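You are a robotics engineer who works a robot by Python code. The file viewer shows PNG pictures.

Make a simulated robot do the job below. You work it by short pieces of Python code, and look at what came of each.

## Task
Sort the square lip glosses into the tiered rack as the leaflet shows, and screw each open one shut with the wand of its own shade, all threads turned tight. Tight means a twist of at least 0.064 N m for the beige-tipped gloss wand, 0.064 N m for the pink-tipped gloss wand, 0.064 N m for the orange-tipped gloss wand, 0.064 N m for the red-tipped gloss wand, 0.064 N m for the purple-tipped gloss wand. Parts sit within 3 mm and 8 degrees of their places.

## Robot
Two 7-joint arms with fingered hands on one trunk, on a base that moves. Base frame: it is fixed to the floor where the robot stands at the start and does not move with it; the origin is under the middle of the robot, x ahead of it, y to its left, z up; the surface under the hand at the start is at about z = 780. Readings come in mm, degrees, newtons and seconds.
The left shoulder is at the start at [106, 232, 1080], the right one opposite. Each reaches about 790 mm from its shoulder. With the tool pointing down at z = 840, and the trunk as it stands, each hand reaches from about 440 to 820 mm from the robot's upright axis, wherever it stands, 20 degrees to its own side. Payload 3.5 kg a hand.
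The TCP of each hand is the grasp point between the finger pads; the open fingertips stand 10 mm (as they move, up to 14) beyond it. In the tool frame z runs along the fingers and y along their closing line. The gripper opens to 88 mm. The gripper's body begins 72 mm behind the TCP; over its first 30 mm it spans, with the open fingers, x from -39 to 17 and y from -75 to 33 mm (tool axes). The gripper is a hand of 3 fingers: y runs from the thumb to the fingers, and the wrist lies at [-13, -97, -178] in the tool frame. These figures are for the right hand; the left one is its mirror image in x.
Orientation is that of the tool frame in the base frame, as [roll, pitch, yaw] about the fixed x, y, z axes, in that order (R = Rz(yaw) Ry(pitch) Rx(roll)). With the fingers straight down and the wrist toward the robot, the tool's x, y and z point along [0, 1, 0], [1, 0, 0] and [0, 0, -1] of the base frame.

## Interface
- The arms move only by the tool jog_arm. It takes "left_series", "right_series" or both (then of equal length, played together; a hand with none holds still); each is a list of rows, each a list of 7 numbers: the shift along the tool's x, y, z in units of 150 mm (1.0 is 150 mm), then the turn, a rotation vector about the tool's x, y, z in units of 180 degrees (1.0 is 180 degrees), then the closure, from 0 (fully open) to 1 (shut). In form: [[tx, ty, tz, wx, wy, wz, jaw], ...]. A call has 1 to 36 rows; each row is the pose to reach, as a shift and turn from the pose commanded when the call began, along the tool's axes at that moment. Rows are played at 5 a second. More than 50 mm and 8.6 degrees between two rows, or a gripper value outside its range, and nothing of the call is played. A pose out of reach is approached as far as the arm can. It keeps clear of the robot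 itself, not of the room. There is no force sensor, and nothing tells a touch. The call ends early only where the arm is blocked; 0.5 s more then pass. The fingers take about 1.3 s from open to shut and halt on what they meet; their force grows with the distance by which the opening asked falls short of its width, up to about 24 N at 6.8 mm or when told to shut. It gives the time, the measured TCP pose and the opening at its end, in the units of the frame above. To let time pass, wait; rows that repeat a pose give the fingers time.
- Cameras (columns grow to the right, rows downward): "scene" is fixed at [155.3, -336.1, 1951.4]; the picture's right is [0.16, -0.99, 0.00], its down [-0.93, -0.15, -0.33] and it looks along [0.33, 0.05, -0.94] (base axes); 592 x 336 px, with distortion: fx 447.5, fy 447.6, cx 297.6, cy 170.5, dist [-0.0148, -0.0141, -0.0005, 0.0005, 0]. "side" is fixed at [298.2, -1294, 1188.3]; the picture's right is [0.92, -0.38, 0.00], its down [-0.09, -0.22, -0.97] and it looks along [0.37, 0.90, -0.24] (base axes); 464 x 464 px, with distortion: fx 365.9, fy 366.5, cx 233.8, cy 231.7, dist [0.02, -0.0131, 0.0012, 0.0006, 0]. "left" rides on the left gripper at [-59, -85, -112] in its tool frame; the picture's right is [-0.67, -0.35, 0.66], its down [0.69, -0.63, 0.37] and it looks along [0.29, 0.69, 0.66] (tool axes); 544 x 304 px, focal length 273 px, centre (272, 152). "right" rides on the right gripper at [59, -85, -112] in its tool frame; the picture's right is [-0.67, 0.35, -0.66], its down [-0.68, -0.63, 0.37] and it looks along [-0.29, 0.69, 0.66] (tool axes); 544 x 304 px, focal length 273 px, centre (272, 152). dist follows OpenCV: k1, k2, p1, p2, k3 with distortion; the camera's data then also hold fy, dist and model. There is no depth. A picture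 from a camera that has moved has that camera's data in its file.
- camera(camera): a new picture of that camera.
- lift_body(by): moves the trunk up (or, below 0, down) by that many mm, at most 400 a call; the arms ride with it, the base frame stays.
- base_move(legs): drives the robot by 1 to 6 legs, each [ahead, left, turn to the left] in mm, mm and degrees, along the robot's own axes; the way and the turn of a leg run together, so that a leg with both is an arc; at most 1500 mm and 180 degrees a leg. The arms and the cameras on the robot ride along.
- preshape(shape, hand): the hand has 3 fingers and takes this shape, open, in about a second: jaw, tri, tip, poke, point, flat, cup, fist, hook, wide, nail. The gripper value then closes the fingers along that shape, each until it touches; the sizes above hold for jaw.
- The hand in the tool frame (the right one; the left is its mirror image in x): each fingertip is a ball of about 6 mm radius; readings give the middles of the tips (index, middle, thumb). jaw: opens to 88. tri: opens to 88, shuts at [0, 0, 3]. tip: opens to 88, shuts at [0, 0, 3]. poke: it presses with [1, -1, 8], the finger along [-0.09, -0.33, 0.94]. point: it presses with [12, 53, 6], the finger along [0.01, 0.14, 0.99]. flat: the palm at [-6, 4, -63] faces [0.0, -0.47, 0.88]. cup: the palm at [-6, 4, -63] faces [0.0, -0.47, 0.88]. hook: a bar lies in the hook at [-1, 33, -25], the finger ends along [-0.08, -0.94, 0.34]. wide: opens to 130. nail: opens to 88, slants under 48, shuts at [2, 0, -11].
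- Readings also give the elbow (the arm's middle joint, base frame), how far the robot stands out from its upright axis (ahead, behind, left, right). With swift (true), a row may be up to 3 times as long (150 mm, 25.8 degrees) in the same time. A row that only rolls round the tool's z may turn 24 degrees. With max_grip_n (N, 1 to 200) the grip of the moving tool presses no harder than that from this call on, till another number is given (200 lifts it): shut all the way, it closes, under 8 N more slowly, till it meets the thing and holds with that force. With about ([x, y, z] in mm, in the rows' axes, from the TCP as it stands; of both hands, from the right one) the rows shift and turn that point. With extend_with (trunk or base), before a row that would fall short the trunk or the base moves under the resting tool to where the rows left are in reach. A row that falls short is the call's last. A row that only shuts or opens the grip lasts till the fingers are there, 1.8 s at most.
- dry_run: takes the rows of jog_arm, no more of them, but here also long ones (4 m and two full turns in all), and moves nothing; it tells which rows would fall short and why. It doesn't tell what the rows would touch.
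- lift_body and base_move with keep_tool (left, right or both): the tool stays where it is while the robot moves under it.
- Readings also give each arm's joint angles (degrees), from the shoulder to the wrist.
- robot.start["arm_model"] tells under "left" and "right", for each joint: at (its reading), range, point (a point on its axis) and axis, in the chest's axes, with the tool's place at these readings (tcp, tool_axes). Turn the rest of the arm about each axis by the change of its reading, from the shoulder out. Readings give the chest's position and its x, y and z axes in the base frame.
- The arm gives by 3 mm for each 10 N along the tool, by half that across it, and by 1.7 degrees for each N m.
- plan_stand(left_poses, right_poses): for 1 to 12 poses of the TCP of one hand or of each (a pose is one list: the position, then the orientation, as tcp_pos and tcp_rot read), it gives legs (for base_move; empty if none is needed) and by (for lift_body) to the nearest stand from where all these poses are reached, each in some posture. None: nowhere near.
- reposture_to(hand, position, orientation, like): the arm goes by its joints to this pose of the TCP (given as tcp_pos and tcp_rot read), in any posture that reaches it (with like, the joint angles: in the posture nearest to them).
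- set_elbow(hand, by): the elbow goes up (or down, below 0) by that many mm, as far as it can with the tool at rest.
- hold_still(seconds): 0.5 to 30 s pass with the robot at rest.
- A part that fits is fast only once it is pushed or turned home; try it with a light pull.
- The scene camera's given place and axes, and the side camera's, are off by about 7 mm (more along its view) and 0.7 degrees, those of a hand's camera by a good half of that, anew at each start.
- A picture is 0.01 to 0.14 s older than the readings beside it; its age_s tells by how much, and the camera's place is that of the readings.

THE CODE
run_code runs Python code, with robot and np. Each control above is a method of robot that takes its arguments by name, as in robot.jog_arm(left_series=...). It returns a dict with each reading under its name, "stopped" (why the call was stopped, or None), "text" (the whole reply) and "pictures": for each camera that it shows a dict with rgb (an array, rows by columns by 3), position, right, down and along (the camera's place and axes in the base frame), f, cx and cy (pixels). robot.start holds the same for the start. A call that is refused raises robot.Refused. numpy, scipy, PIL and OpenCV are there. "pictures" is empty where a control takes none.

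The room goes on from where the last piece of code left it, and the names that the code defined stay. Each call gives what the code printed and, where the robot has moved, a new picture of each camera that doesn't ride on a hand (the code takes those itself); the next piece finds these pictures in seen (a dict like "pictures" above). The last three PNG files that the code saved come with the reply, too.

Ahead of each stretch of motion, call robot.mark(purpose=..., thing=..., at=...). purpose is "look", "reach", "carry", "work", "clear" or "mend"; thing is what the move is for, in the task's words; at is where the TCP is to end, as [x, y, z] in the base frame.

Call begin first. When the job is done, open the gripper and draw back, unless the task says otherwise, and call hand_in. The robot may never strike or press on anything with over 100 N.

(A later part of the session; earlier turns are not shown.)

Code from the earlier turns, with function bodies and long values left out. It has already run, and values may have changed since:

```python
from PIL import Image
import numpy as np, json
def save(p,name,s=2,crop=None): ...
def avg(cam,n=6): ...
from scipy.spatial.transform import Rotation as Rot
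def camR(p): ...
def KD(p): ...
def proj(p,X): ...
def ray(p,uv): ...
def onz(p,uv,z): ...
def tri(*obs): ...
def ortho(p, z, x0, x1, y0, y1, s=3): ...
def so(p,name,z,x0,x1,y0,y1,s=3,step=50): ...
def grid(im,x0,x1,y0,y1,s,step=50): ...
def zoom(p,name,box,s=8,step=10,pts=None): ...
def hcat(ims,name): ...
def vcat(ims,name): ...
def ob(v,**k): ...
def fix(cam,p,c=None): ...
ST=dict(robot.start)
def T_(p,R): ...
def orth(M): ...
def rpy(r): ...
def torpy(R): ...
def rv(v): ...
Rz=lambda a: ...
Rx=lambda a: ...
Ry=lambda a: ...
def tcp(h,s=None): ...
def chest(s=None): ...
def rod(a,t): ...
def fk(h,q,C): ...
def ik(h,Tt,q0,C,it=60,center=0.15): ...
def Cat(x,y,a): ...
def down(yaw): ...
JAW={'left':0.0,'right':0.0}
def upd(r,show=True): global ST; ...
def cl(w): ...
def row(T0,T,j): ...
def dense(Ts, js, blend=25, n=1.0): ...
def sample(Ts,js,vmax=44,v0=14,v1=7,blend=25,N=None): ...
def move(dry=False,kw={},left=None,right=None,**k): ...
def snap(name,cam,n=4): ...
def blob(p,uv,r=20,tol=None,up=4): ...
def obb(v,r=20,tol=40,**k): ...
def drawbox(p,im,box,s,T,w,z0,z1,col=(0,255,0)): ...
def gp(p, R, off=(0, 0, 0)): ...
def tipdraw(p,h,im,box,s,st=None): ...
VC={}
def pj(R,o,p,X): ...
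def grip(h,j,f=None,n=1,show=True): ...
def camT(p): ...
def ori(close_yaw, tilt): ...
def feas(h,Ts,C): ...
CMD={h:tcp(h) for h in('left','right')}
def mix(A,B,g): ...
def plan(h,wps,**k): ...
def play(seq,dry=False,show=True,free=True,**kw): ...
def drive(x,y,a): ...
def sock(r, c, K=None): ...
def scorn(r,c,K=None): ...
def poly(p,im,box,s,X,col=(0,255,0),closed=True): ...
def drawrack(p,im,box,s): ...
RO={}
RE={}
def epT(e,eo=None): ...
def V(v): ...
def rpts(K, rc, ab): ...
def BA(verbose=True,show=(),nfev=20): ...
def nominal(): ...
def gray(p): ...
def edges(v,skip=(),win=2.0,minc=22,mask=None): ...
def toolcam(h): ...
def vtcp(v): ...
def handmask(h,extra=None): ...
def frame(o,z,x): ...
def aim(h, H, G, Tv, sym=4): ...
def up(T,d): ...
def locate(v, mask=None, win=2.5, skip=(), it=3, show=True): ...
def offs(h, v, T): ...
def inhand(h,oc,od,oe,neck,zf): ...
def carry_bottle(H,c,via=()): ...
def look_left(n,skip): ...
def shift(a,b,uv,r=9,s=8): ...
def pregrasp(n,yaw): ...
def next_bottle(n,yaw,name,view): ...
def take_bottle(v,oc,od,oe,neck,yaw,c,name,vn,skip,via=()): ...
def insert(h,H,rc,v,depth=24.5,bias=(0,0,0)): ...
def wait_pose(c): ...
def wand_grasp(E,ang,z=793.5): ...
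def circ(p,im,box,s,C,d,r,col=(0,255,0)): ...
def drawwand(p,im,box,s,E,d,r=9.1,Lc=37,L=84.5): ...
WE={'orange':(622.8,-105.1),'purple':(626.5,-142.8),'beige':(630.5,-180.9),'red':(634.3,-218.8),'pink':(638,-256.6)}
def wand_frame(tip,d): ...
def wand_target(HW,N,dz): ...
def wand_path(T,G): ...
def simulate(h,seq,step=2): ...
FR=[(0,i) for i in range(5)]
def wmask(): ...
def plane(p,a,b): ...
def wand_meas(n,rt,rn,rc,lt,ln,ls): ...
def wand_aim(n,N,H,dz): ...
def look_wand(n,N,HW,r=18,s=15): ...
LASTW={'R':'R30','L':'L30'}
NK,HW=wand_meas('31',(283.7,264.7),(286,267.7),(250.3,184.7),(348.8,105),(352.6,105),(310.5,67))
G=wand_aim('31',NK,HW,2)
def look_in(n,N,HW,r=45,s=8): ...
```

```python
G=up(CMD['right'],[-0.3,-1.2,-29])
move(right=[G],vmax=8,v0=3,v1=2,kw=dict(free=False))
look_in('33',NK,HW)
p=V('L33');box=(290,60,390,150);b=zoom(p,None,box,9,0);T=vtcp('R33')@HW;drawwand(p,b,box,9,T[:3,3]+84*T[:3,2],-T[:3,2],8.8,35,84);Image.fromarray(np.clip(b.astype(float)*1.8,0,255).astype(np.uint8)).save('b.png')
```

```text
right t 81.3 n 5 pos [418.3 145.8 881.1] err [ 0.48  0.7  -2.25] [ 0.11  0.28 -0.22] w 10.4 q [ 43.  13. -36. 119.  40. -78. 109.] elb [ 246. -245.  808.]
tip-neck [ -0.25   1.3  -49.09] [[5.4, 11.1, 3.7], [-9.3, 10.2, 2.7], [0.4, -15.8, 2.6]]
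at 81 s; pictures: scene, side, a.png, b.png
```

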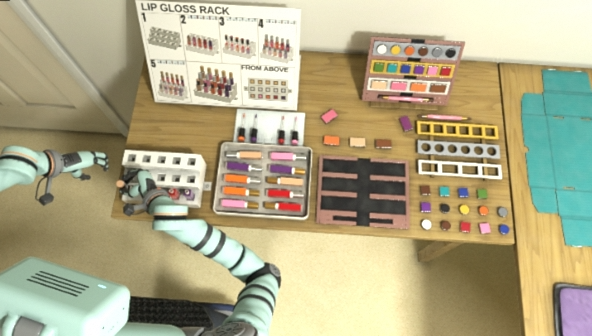

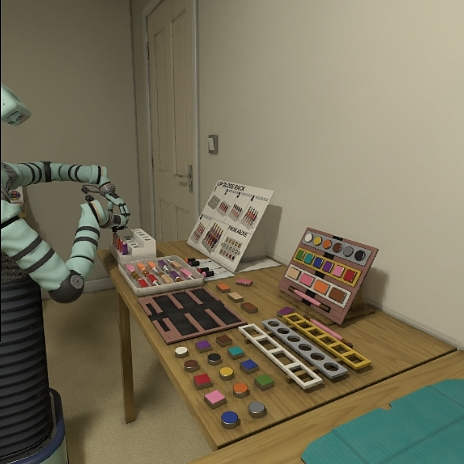

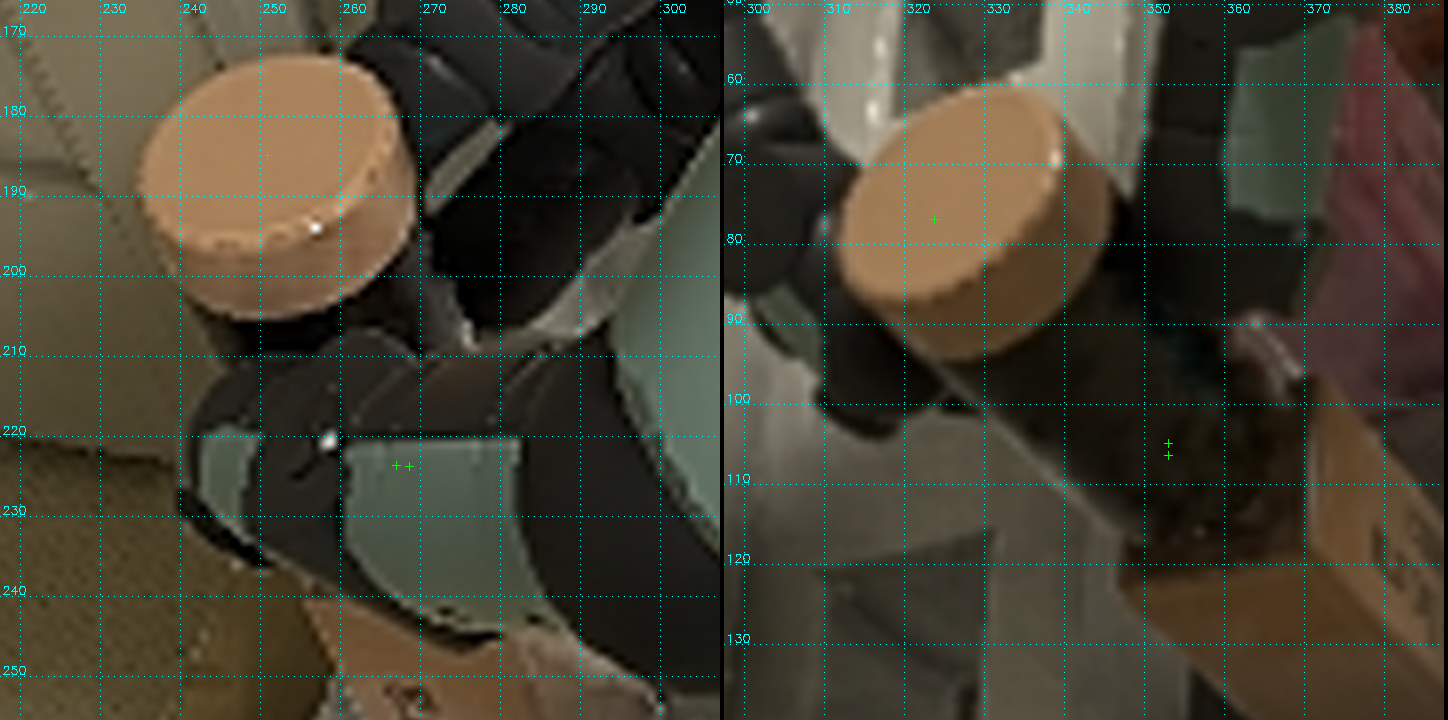

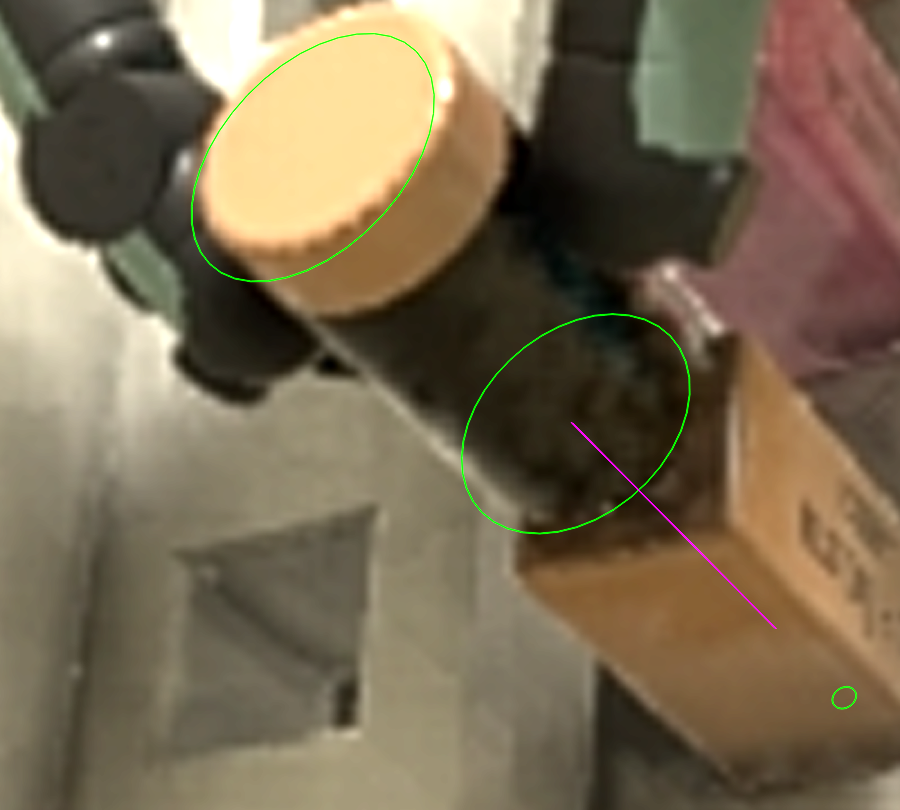

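```python
print(tri((V('R33'),(251,184.5)),(V('L33'),(325.8,73.7))),NK)
move(right=[up(CMD['right'],-3)],kw=dict(free=False))
look_in('34',NK,HW);a=np.array(Image.open('a.png'))
robot.mark(purpose='clear',thing='beige-tipped gloss wand',at=up(CMD['right'],[0,-60,60])[:3,3].tolist())
grip('right',cl(32))
look_in('35',NK,HW);vcat([a,np.array(Image.open('a.png'))],'a.png')
```

```text
(array([415.  , 150.43, 895.11]), [0.5, 0.5]) [416.32 150.53 858.97]
right t 82.0 n 1 pos [418.5 144.5 878.1] err [ 0.68 -0.6  -2.25] [-0.19  0.22 -0.21] w 10.4 q [ 43.  14. -36. 119.  40. -78. 108.] elb [ 246. -244.  808.]
tip-neck [ -0.09  -0.21 -51.08] [[5.4, 11.1, 3.7], [-9.3, 10.2, 2.7], [0.4, -15.8, 2.6]]
right w 30.5 [[5.3, 21.9, 3.7], [-10.4, 22.5, 3.1], [0.2, -22.6, 2.7]] [418.4 144.6 878.3] None
tip-neck [ -0.18  -0.11 -50.84] [[5.3, 21.9, 3.7], [-10.4, 22.5, 3.1], [0.2, -22.6, 2.7]]
at 83 s; pictures: scene, side, a.png
```

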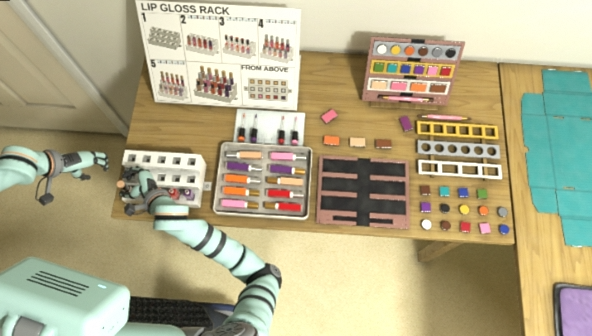

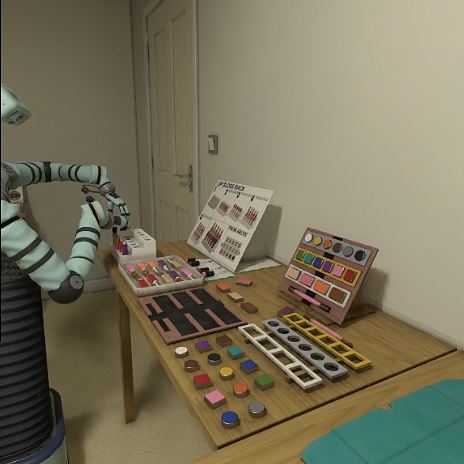

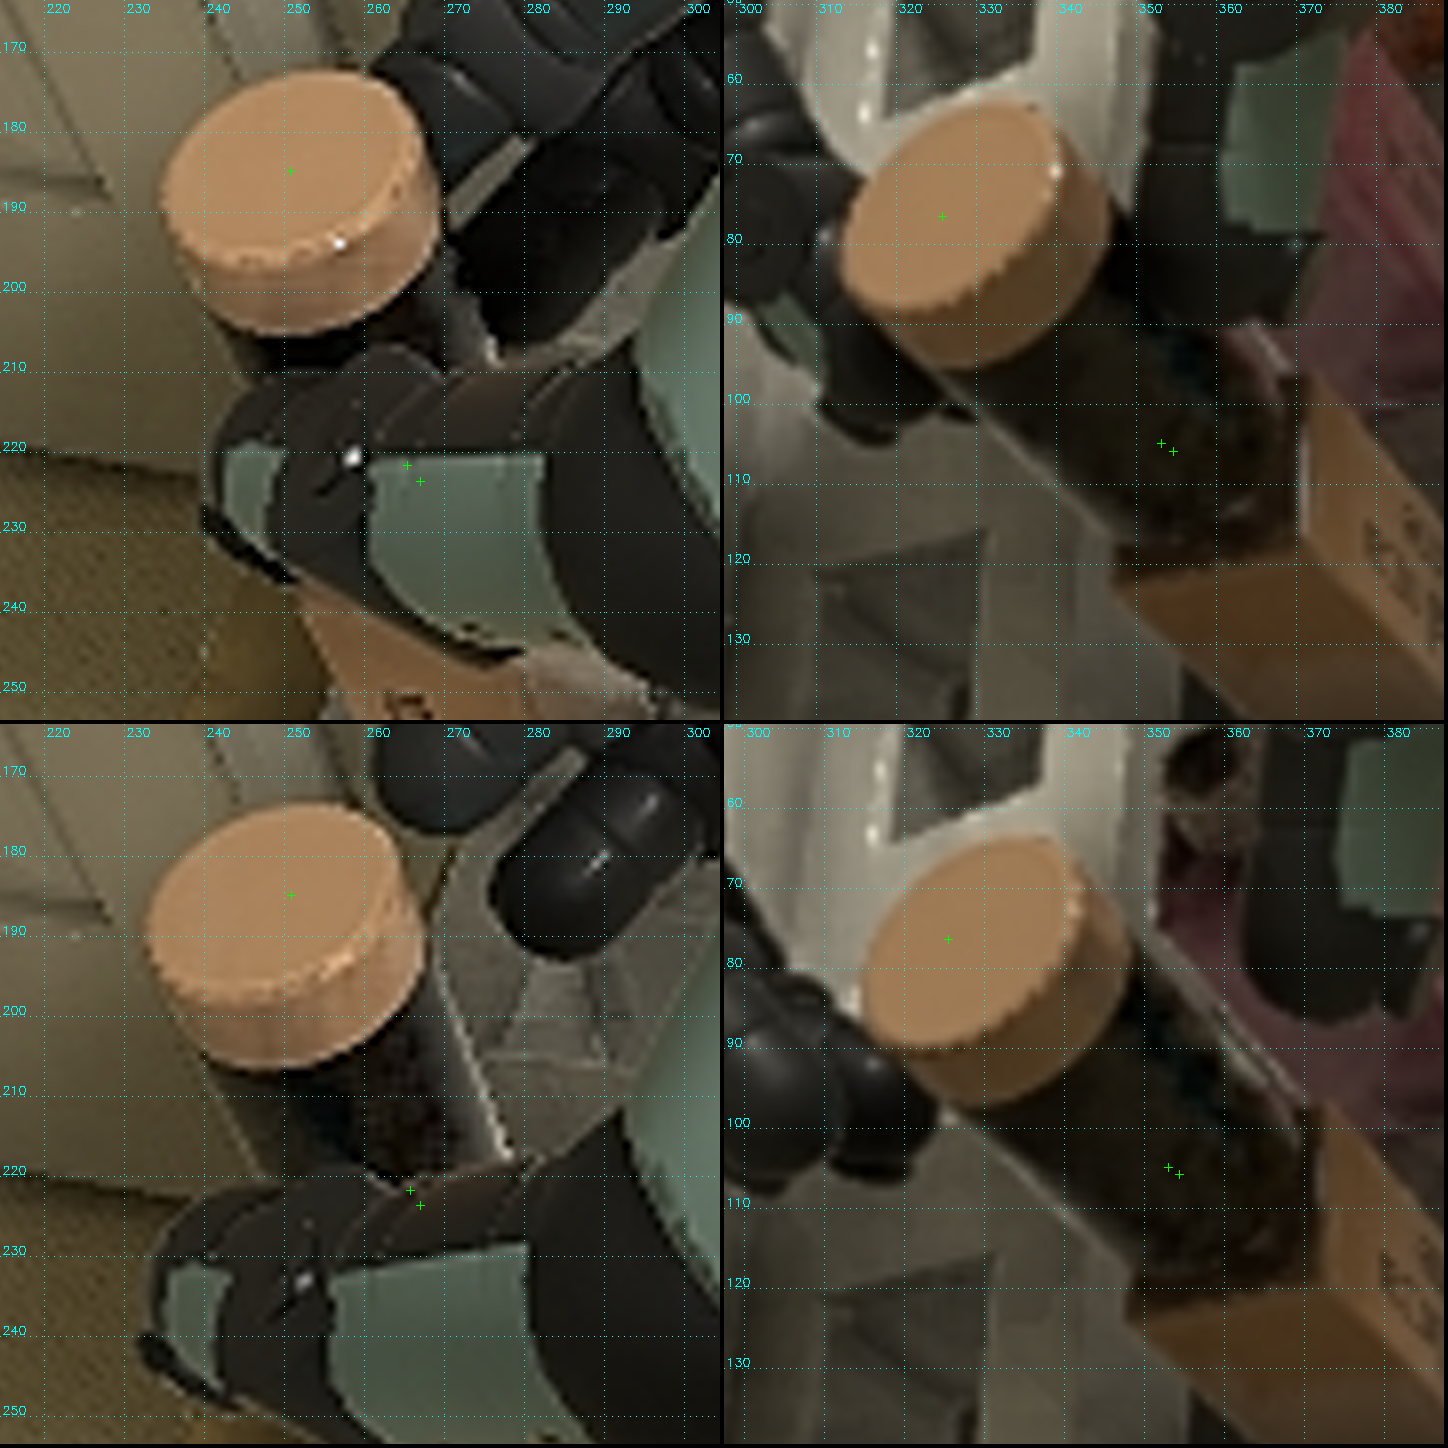

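```python
CT,e=tri((V('R35'),(248.7,185.8)),(V('L35'),(328.3,76.8)));print(CT,e,NK,sock(0,0)[:3,3])
CO=np.array([2.0,0.,0.])
def cap_pose(c,psi,z): return gp([c[0],c[1],z],down(psi),CO)
def dry_rows(h,Ts):
    r=robot.dry_run(**{h+'_series':[row(CMD[h],T,JAW[h]) for T in Ts]});return r['text']
for hi in (45,60,75):
    Ts=[up(CMD['left'],28)]+[cap_pose(CT,a,915) for a in np.linspace(-30,hi,6)]+[cap_pose(CT,a,886) for a in np.arange(hi,-200,-15)]
    print(hi,[int(a) for a in np.arange(hi,-200,-15)],dry_rows('left',Ts)[:700])
```

```text
[414.99 150.67 892.28] [0.4, 0.4] [416.32 150.53 858.97] [415.56 149.3  813.33]
45 [45, 30, 15, 0, -15, -30, -45, -60, -75, -90, -105, -120, -135, -150, -165, -180, -195] left hand would fall short: row 22, 23, 24 (row 22: joint 5 at its end (1 is at the shoulder); short by 1.0 mm and 15.0 degrees; another posture of the arm reaches the last pose; with extend_with the robot looks for a place from which the rows are in reach)
left fingertips at the last pose, as now bent (base frame): [[395.0, 164.0, 882.0], [391.0, 151.0, 883.0], [438.0, 147.0, 884.0]]
60 [60, 45, 30, 15, 0, -15, -30, -45, -60, -75, -90, -105, -120, -135, -150, -165, -180, -195] left hand would fall short: row 23, 24, 25 (row 23: joint 5 at its end (1 is at the shoulder); short by 1.0 mm and 16.0 degrees; another posture of the arm reaches the last pose; with extend_with the robot looks for a place from which the rows are in reach)
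left fingertips at the last pose, as now bent (base frame): [[395.0, 164.0, 882.0], [391.0, 151.0, 883.0], [438.0, 147.0, 884.0]]
75 [75, 60, 45, 30, 15, 0, -15, -30, -45, -60, -75, -90, -105, -120, -135, -150, -165, -180, -195] left hand would fall short: row 24, 25, 26 (row 24: joint 5 at its end (1 is at the shoulder); short by 2.0 mm and 16.0 degrees; another posture of the arm reaches the last pose; with extend_with the robot looks for a place from which the rows are in reach)
left fingertips at the last pose, as now bent (base frame): [[395.0, 164.0, 882.0], [391.0, 151.0, 883.0], [438.0, 147.0, 884.0]]
at 83 s; pictures: scene, side
```

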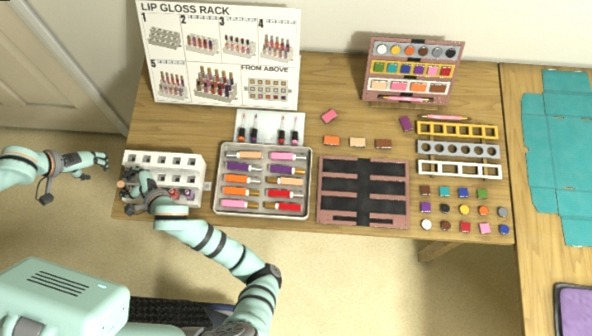

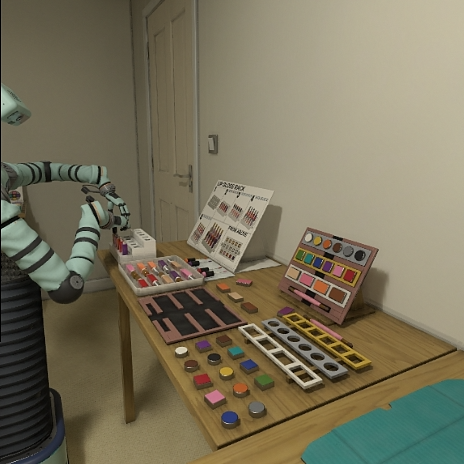

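```python
def delay(h,seq,n): return [(CMD[h],JAW[h])]*n+seq
def right_to_wand(name):
    T=CMD['right'];G=wand_grasp(WE[name],5.5,793.2)
    A=up(T,[2,-32,28]);M=mix(T,G,.3);M[:3,3]=[T[0,3]+55,T[1,3]-125,955]
    return plan('right',[A,M,(up(G,[-40,0,90]),cl(30)),up(G,28)])
PS0=50
def left_to_cap(CT,z):
    T=CMD['left']
    return plan('left',[T_([T[0,3]-3,T[1,3]-10,max(T[2,3],922)],T[:3,:3]),(cap_pose(CT,PS0-8,920),cl(32)),cap_pose(CT,PS0,905),cap_pose(CT,PS0,z)],blend=15)
seq={'right':right_to_wand('pink'),'left':delay('left',left_to_cap(CT,CT[2]-7.5),4)}
r=play(seq,dry=True)
if 'every row' in r['text']:
    robot.mark(purpose='reach',thing='beige-tipped gloss wand',at=[float(CT[0]),float(CT[1]),float(CT[2]-7.5)])
    play(seq)
    snap('L36','left');locate('L36',handmask('left'),skip=FR);p=V('L36');box=(225,150,375,280);b=zoom(p,None,box,7);drawwand(p,b,box,7,CT,[0,0,-1],8.9,35,84);tipdraw(p,'left',b,box,7);hcat([b,zoom(p,None,(0,0,544,304),1.4,0)],'a.png')
```

```text
20 rows; every row is in reach
left fingertips at the last pose, as now bent (base frame): [[435.0, 164.0, 881.0], [424.0, 173.0, 882.0], [402.0, 132.0, 883.0]]
right fingertips at the last pose, as now bent (base frame): [[646.0, -233.0, 818.0], [660.0, -231.0, 825.0], [655.0, -277.0, 821.0]]
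right t 88.4 n 20 pos [ 651.9 -253.5  822.2] err [ 0.19  0.27 -1.87] [-0.28  0.07  0.07] w 28.8 q [ 58.  46.  -9.  63. 110. -97. -63.] elb [ 314. -379.  932.]
left t 88.4 n 20 pos [416.2 150.9 884.9] err [-0.32  1.51  0.12] [-0.17  0.27  0.  ] w 32.4 q [ 135.   43. -117.  122.  111.  -93.  173.] elb [ 284.  300. 1244.]
L36 edges 48 rms 0.48 d [ 0.04 -0.05 -0.19] [-0.33 -0.46  1.78] tcp [417.26 150.53 884.54]
at 88 s; pictures: scene, side, a.png
```

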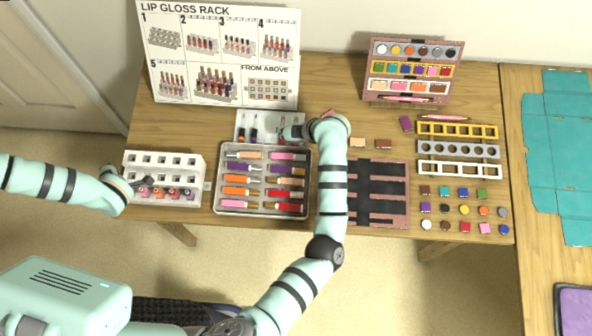

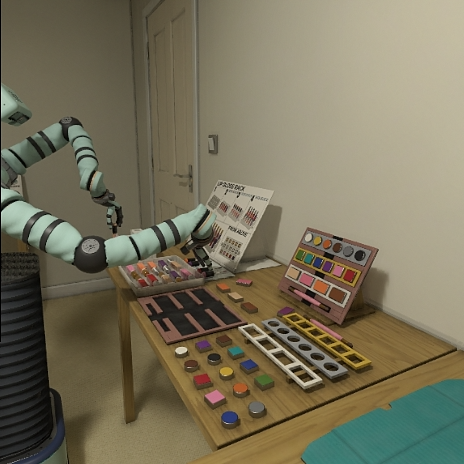

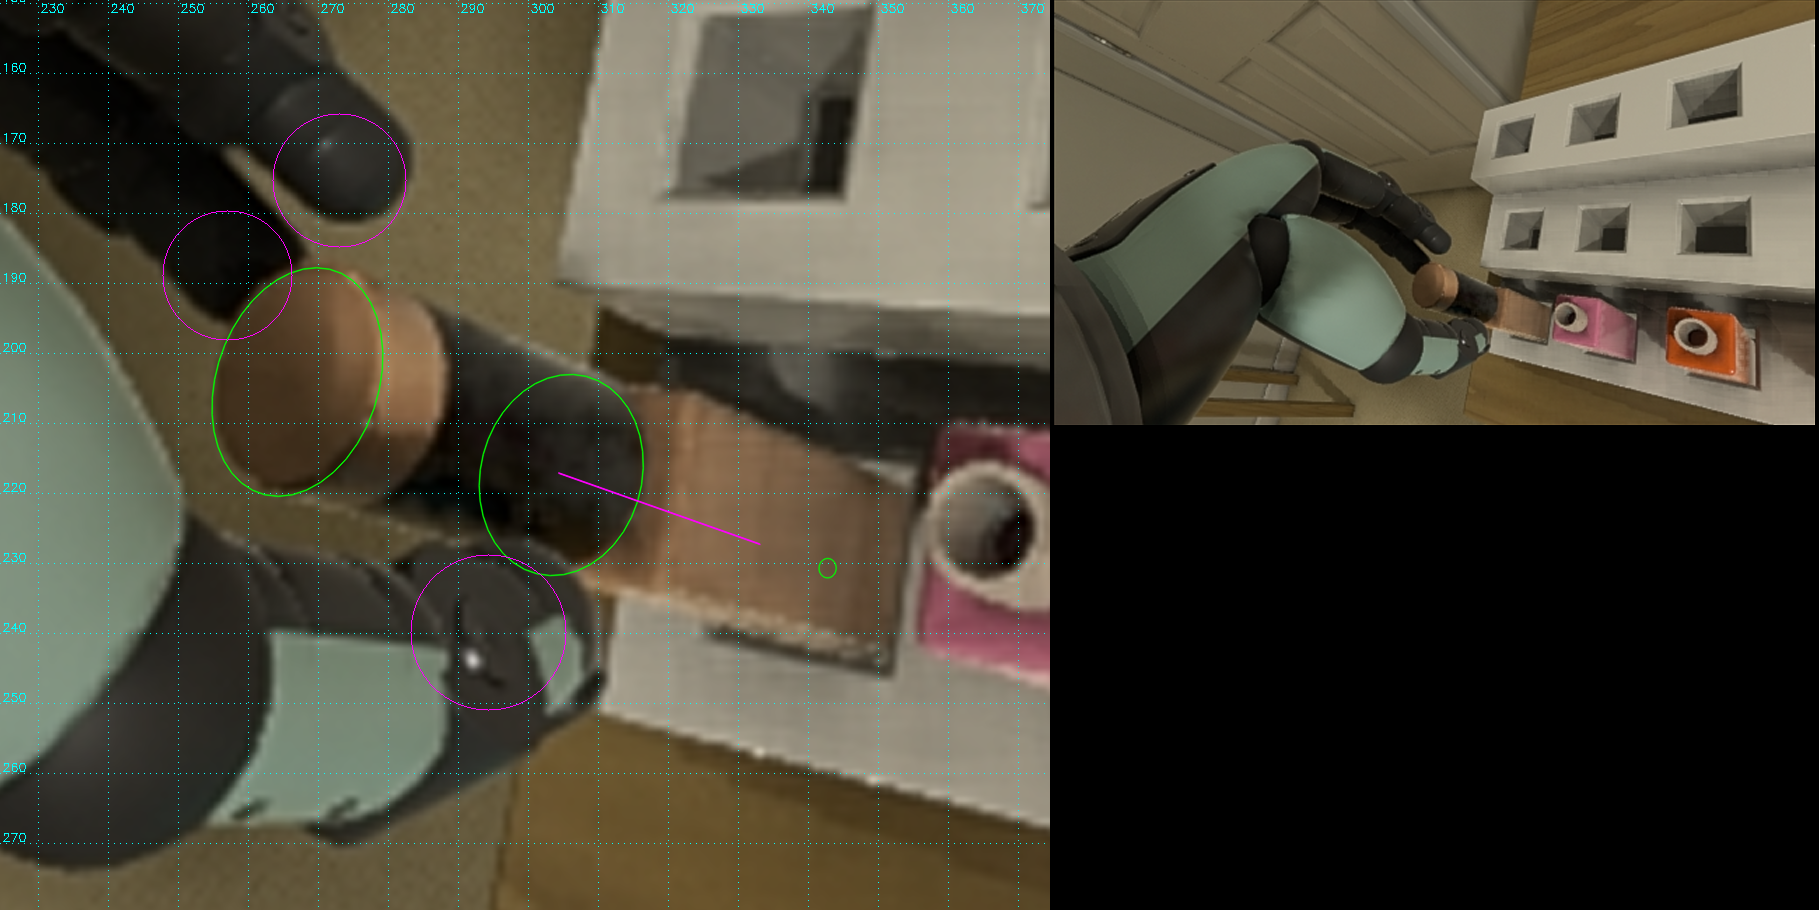

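```python
def roll(h,deg,dz=0.,j=None,step=16,f=None,shift_xy=(0,0),show=True):
    n=int(np.ceil(abs(deg)/step))+1
    wts=np.ones(n);wts[0]=.5;wts[-1]=.5
    if n<=2: wts[:]=1
    s=np.cumsum(wts)/wts.sum();j=JAW[h] if j is None else j
    sh=CMD[h][:3,:3].T@np.array([*shift_xy,0.])
    rows=[[float(sh[0]*a/150),float(sh[1]*a/150),float(dz*a/150),0,0,float(deg*a/180),j] for a in s]
    kw={'max_grip_n':f} if f else {}
    r=upd(robot.jog_arm(**{h+'_series':rows},about=CO.tolist(),**kw),False);JAW[h]=j
    A=T_(CO,np.eye(3));CMD[h]=CMD[h]@A@T_(sh+[0,0,dz],Rz(deg))@np.linalg.inv(A)
    T=tcp(h);G=CMD[h];er=np.degrees(Rot.from_matrix(T[:3,:3]@G[:3,:3].T).as_rotvec())
    if show: print('t',ST['t'],'axis at',(T@np.append(CO,1))[:3],'err',T[:3,3]-G[:3,3],er,'w',ST[h+'_grip_width'],ST[h+'_fingertips'],'q',np.round(ST[h+'_joint angles']),r['stopped'])
    if r['stopped']: raise RuntimeError(r['text'][:500])
def capview(v,s=6,CTp=None,box=(235,160,365,260)):
    snap(v,'left');locate(v,handmask('left'),skip=FR);p=V(v);b=zoom(p,None,box,s)
    if CTp is not None: drawwand(p,b,box,s,CTp,[0,0,-1],8.9,35,84)
    return b
robot.mark(purpose='work',thing='beige-tipped gloss wand',at=CMD['left'][:3,3].tolist())
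grip('left',1.0,8)
a=capview('L37',CTp=CT)
roll('left',190,dz=2.0)
b=capview('L38',CTp=CT)
hcat([a,b],'a.png');save(V('L38'),'l.png',1.6)
```

```text
left w 8.3 [[-5.3, 9.2, 4.0], [9.3, 11.6, 3.5], [-0.1, -14.7, 2.6]] [416.3 150.8 884.9] None
L37 edges 48 rms 0.43 d [ 0.02 -0.06 -0.25] [-0.3  -0.5   1.93] tcp [417.41 150.45 884.36]
t 92.9 axis at [415.09 151.17 882.2 ] err [ 0.18  0.12 -0.61] [ 0.11 -0.14  0.2 ] w 8.4 [[-5.3, 8.3, 2.9], [9.3, 11.6, 3.5], [0.1, -13.6, 3.0]] q [  99.   56.  -82.   91.  164. -100.  -64.] None
L38 edges 19 rms 0.69 d [-0.02  0.03 -0.03] [0.1  0.05 0.08] tcp [415.34 151.65 880.78]
at 93 s; pictures: scene, side, a.png, l.png
```

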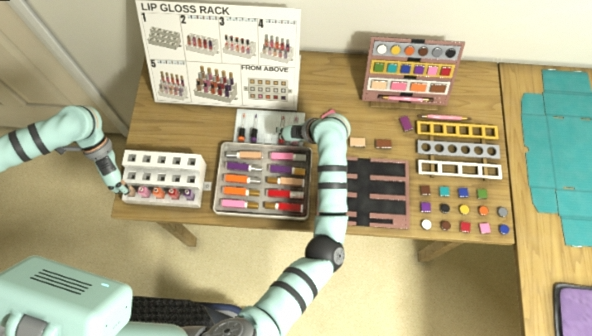

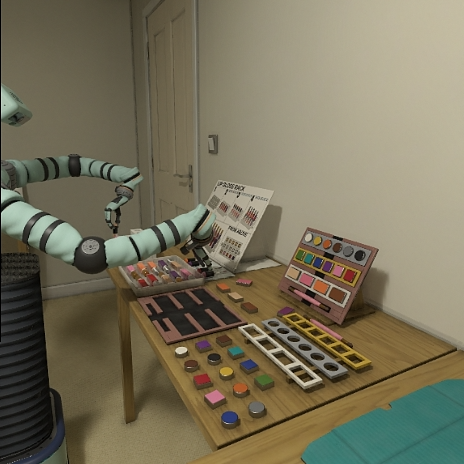

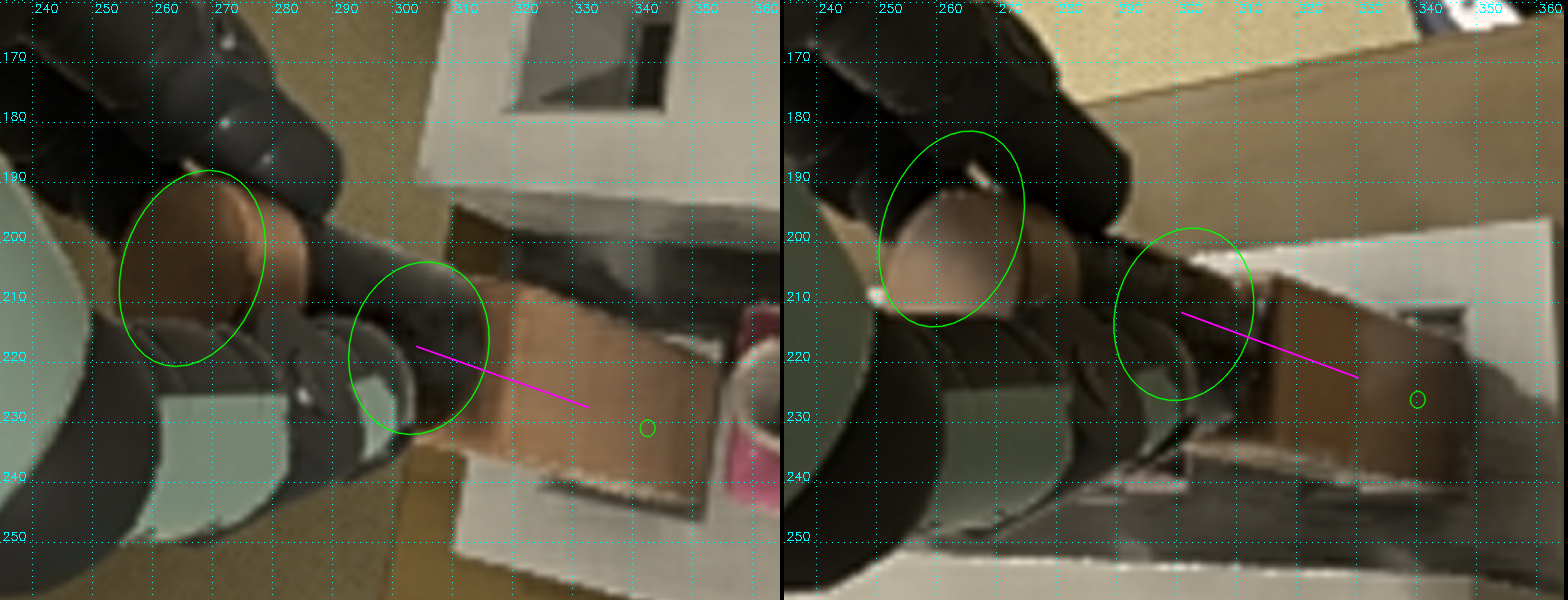

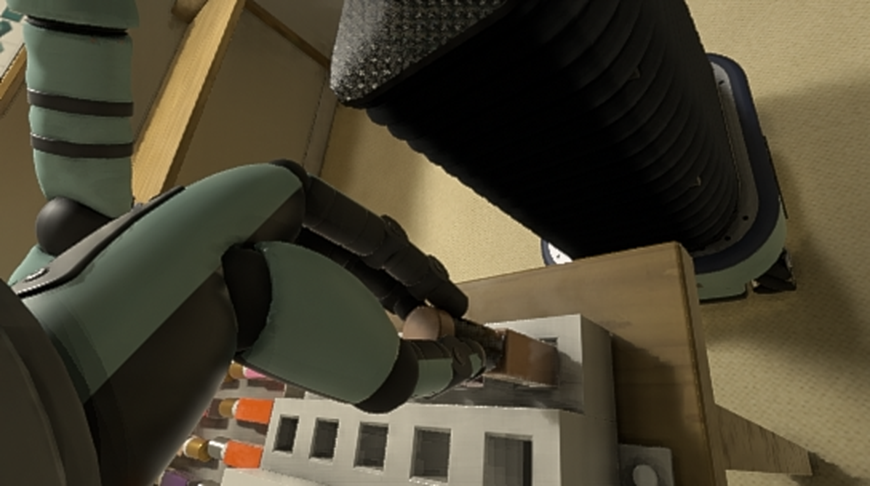

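```python
grip('left',cl(26))
roll('left',-188,dz=-0.5,step=22)
a=zoom(V('L36'),None,(245,175,345,245),9);b=capview('L39',9,box=(245,175,345,245));hcat([a,b],'a.png')
```

```text
left w 23.4 [[-4.6, 18.3, 2.3], [8.7, 18.6, 2.8], [0.0, -19.6, 3.8]] [413.7 153.  882.6] None
t 97.3 axis at [416.21 150.24 885.6 ] err [ 1.31 -0.81  2.29] [ 0.12 -0.13 -0.  ] w 23.4 [[-4.6, 18.9, 4.4], [8.7, 18.6, 2.8], [0.0, -19.6, 3.8]] q [ 132.   44. -115.  122.  109.  -96.  173.] None
L39 edges 50 rms 0.51 d [ 0.01 -0.01 -0.1 ] [-0.5  -0.04  0.43] tcp [417.61 149.72 883.7 ]
at 97 s; pictures: scene, side, a.png
```

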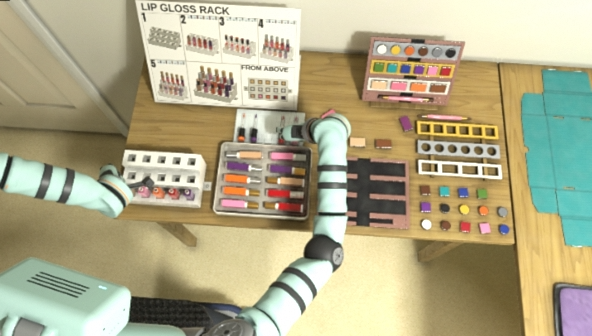

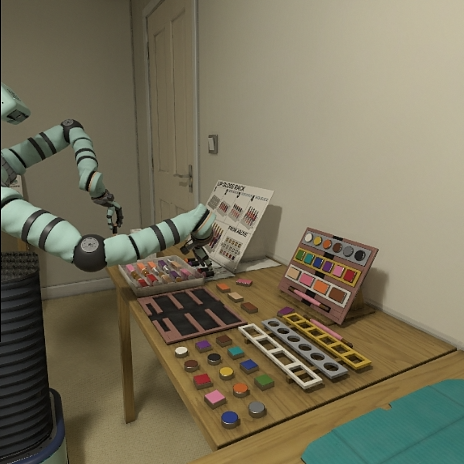

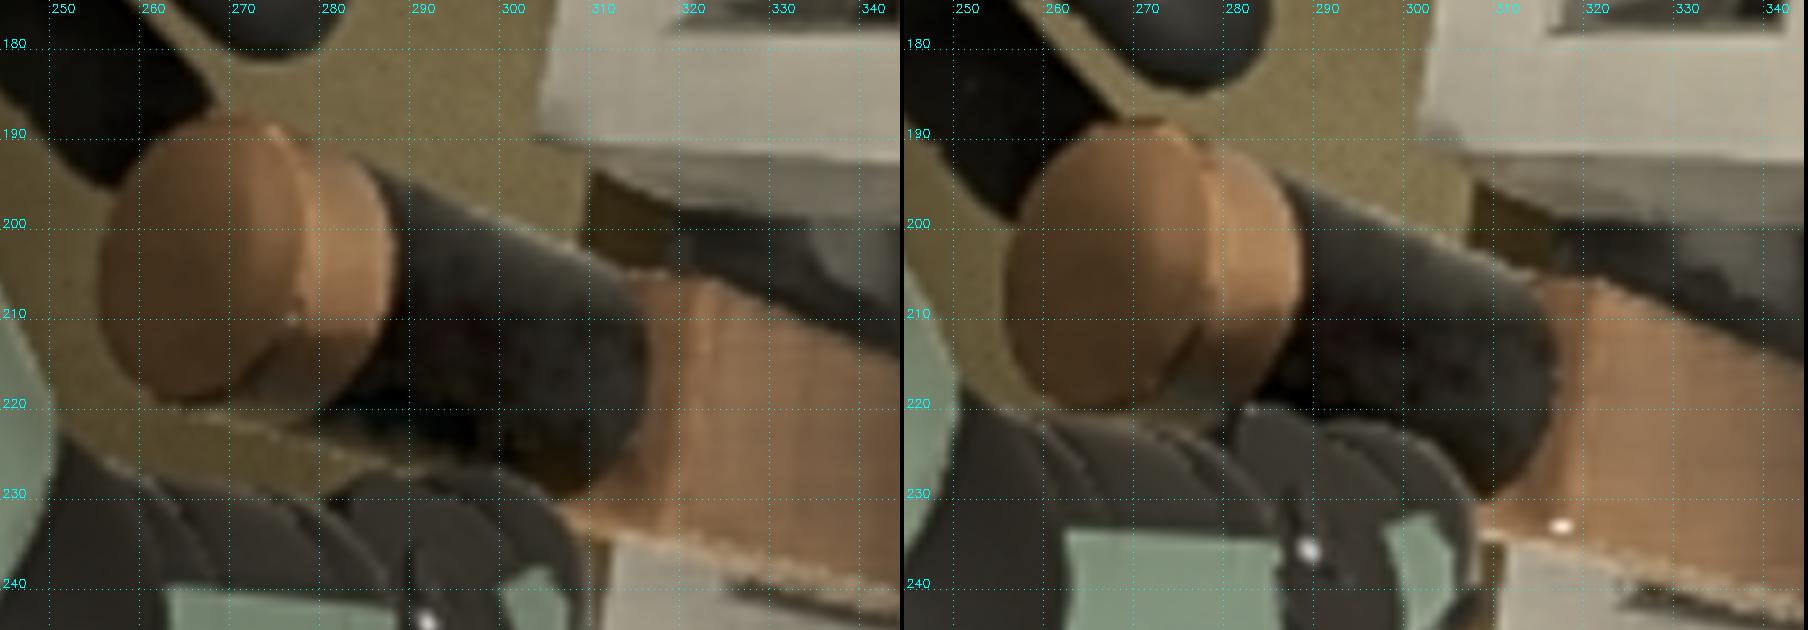

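```python
grip('left',1.0,10)
a=capview('L40',9,box=(245,175,345,245))
roll('left',185,dz=1.8)
b=capview('L41',9,box=(255,180,355,250));c=zoom(V('L38'),None,(255,180,355,250),9)
br=lambda im,g=1.8:np.clip(im.astype(float)*g,0,255).astype(np.uint8)
hcat([br(c),br(b)],'a.png')
```

```text
left w 10.4 [[-5.3, 10.9, 3.9], [8.8, 13.2, 3.2], [-0.3, -11.1, 2.7]] [415.4 149.8 882.8] None
L40 edges 48 rms 0.53 d [-0.02 -0.   -0.17] [-0.02 -0.08  0.77] tcp [416.91 150.88 883.39]
t 102.4 axis at [415.06 151.43 881.8 ] err [0.16 0.39 0.29] [-0.17  0.01 -0.1 ] w 11.8 [[-5.7, 10.2, 3.6], [10.1, 12.5, 3.6], [-0.6, -10.0, 2.0]] q [101.  57. -84.  92. 164. -96. -65.] None
L41 edges 19 rms 1.03 d [-0.01 -0.03  0.04] [-0.45  0.26  0.15] tcp [415.17 152.9  880.24]
at 103 s; pictures: scene, side, a.png
```

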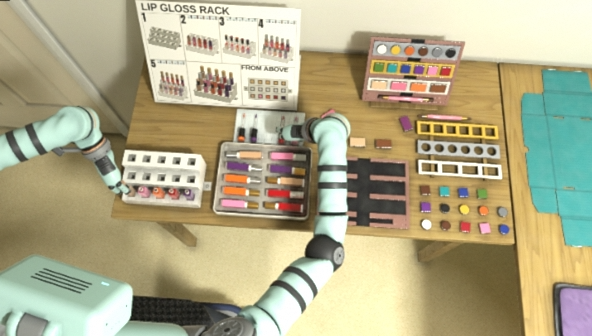

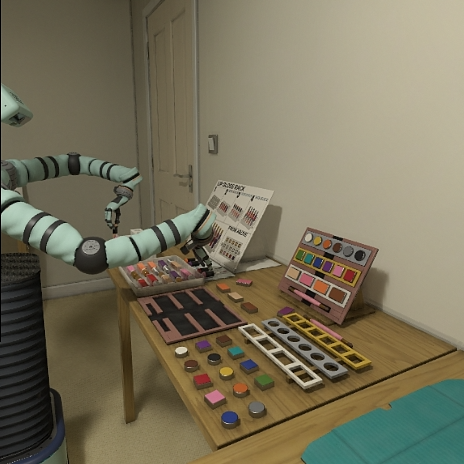

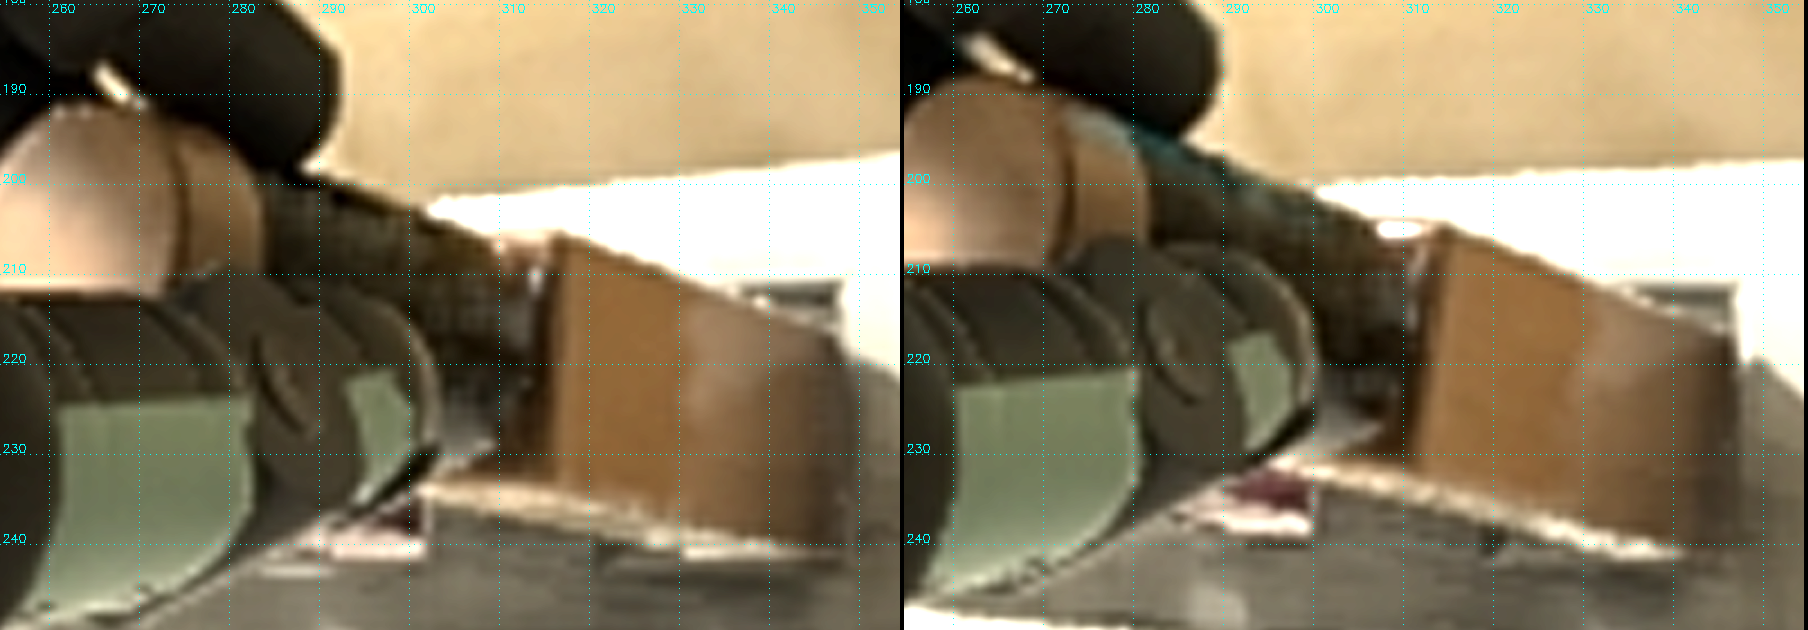

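```python
grip('left',cl(27))
roll('left',-185,dz=-0.5,step=22)
box=(275,190,335,240)
ims=[br(zoom(V(v),None,box,10),1.4) for v in('L36','L39')]+[br(capview('L42',10,box=box),1.4)];hcat(ims,'a.png')
```

```text
left w 26.3 [[-4.6, 18.7, 3.7], [9.1, 19.8, 2.5], [0.1, -19.8, 2.5]] [413.4 153.  881.9] None
t 106.4 axis at [415.11 151.33 880.2 ] err [ 0.21  0.29 -1.81] [-0.17 -0.01  0.3 ] w 26.6 [[-4.6, 18.7, 3.7], [9.1, 19.8, 2.5], [0.1, -19.8, 2.5]] q [ 132.   44. -114.  122.  109.  -96.  173.] None
L42 edges 48 rms 0.43 d [-0.04 -0.08 -0.23] [-0.52 -0.02  0.55] tcp [417.31 151.   880.22]
at 106 s; pictures: scene, side, a.png
```

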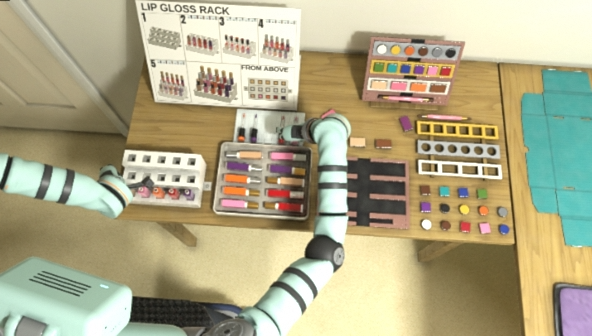

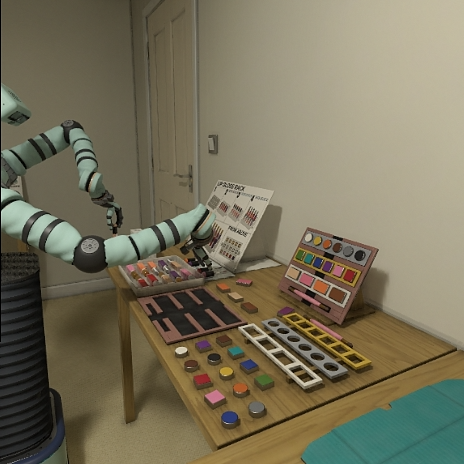

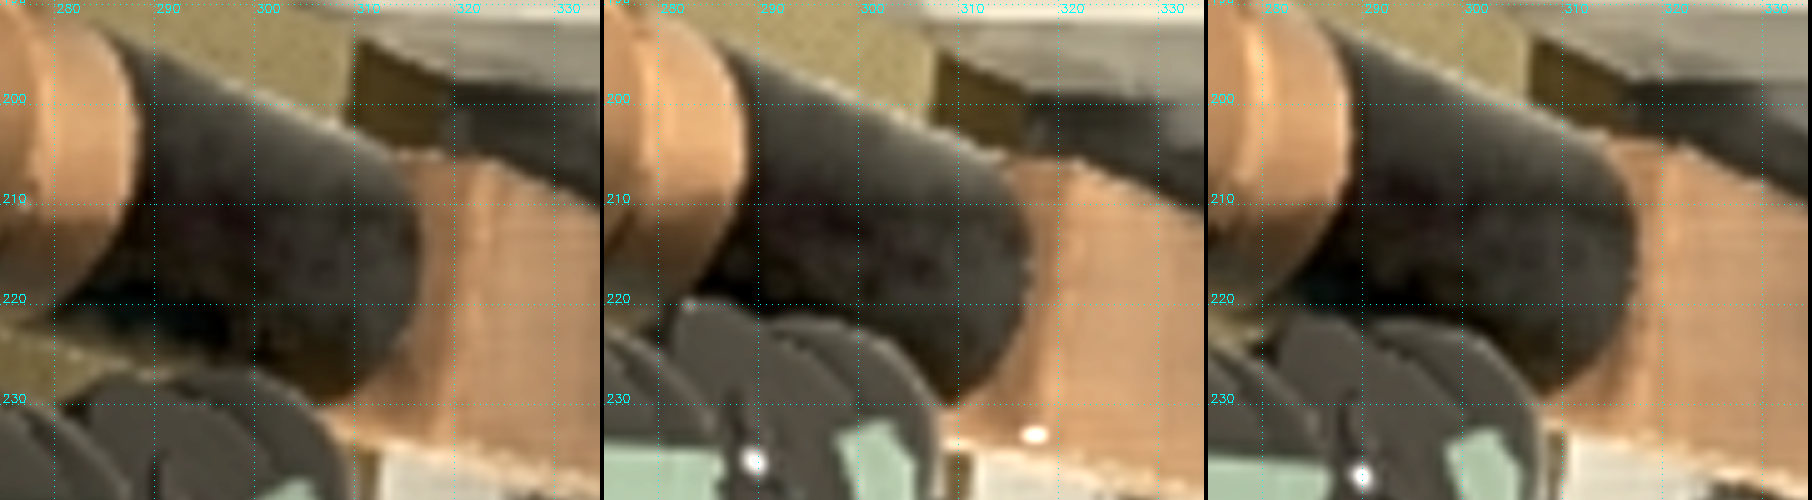

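```python
box=(245,175,365,255);ims=[]
for v in('L36','L39','L42'):
    p=V(v);b=br(zoom(p,None,box,8),1.3);ims.append(b)
vcat([hcat(ims[:2],None),hcat([ims[2],br(zoom(V('L41'),None,box,8),1.6)],None)],'a.png')
```

```text
at 106 s; pictures: a.png
```

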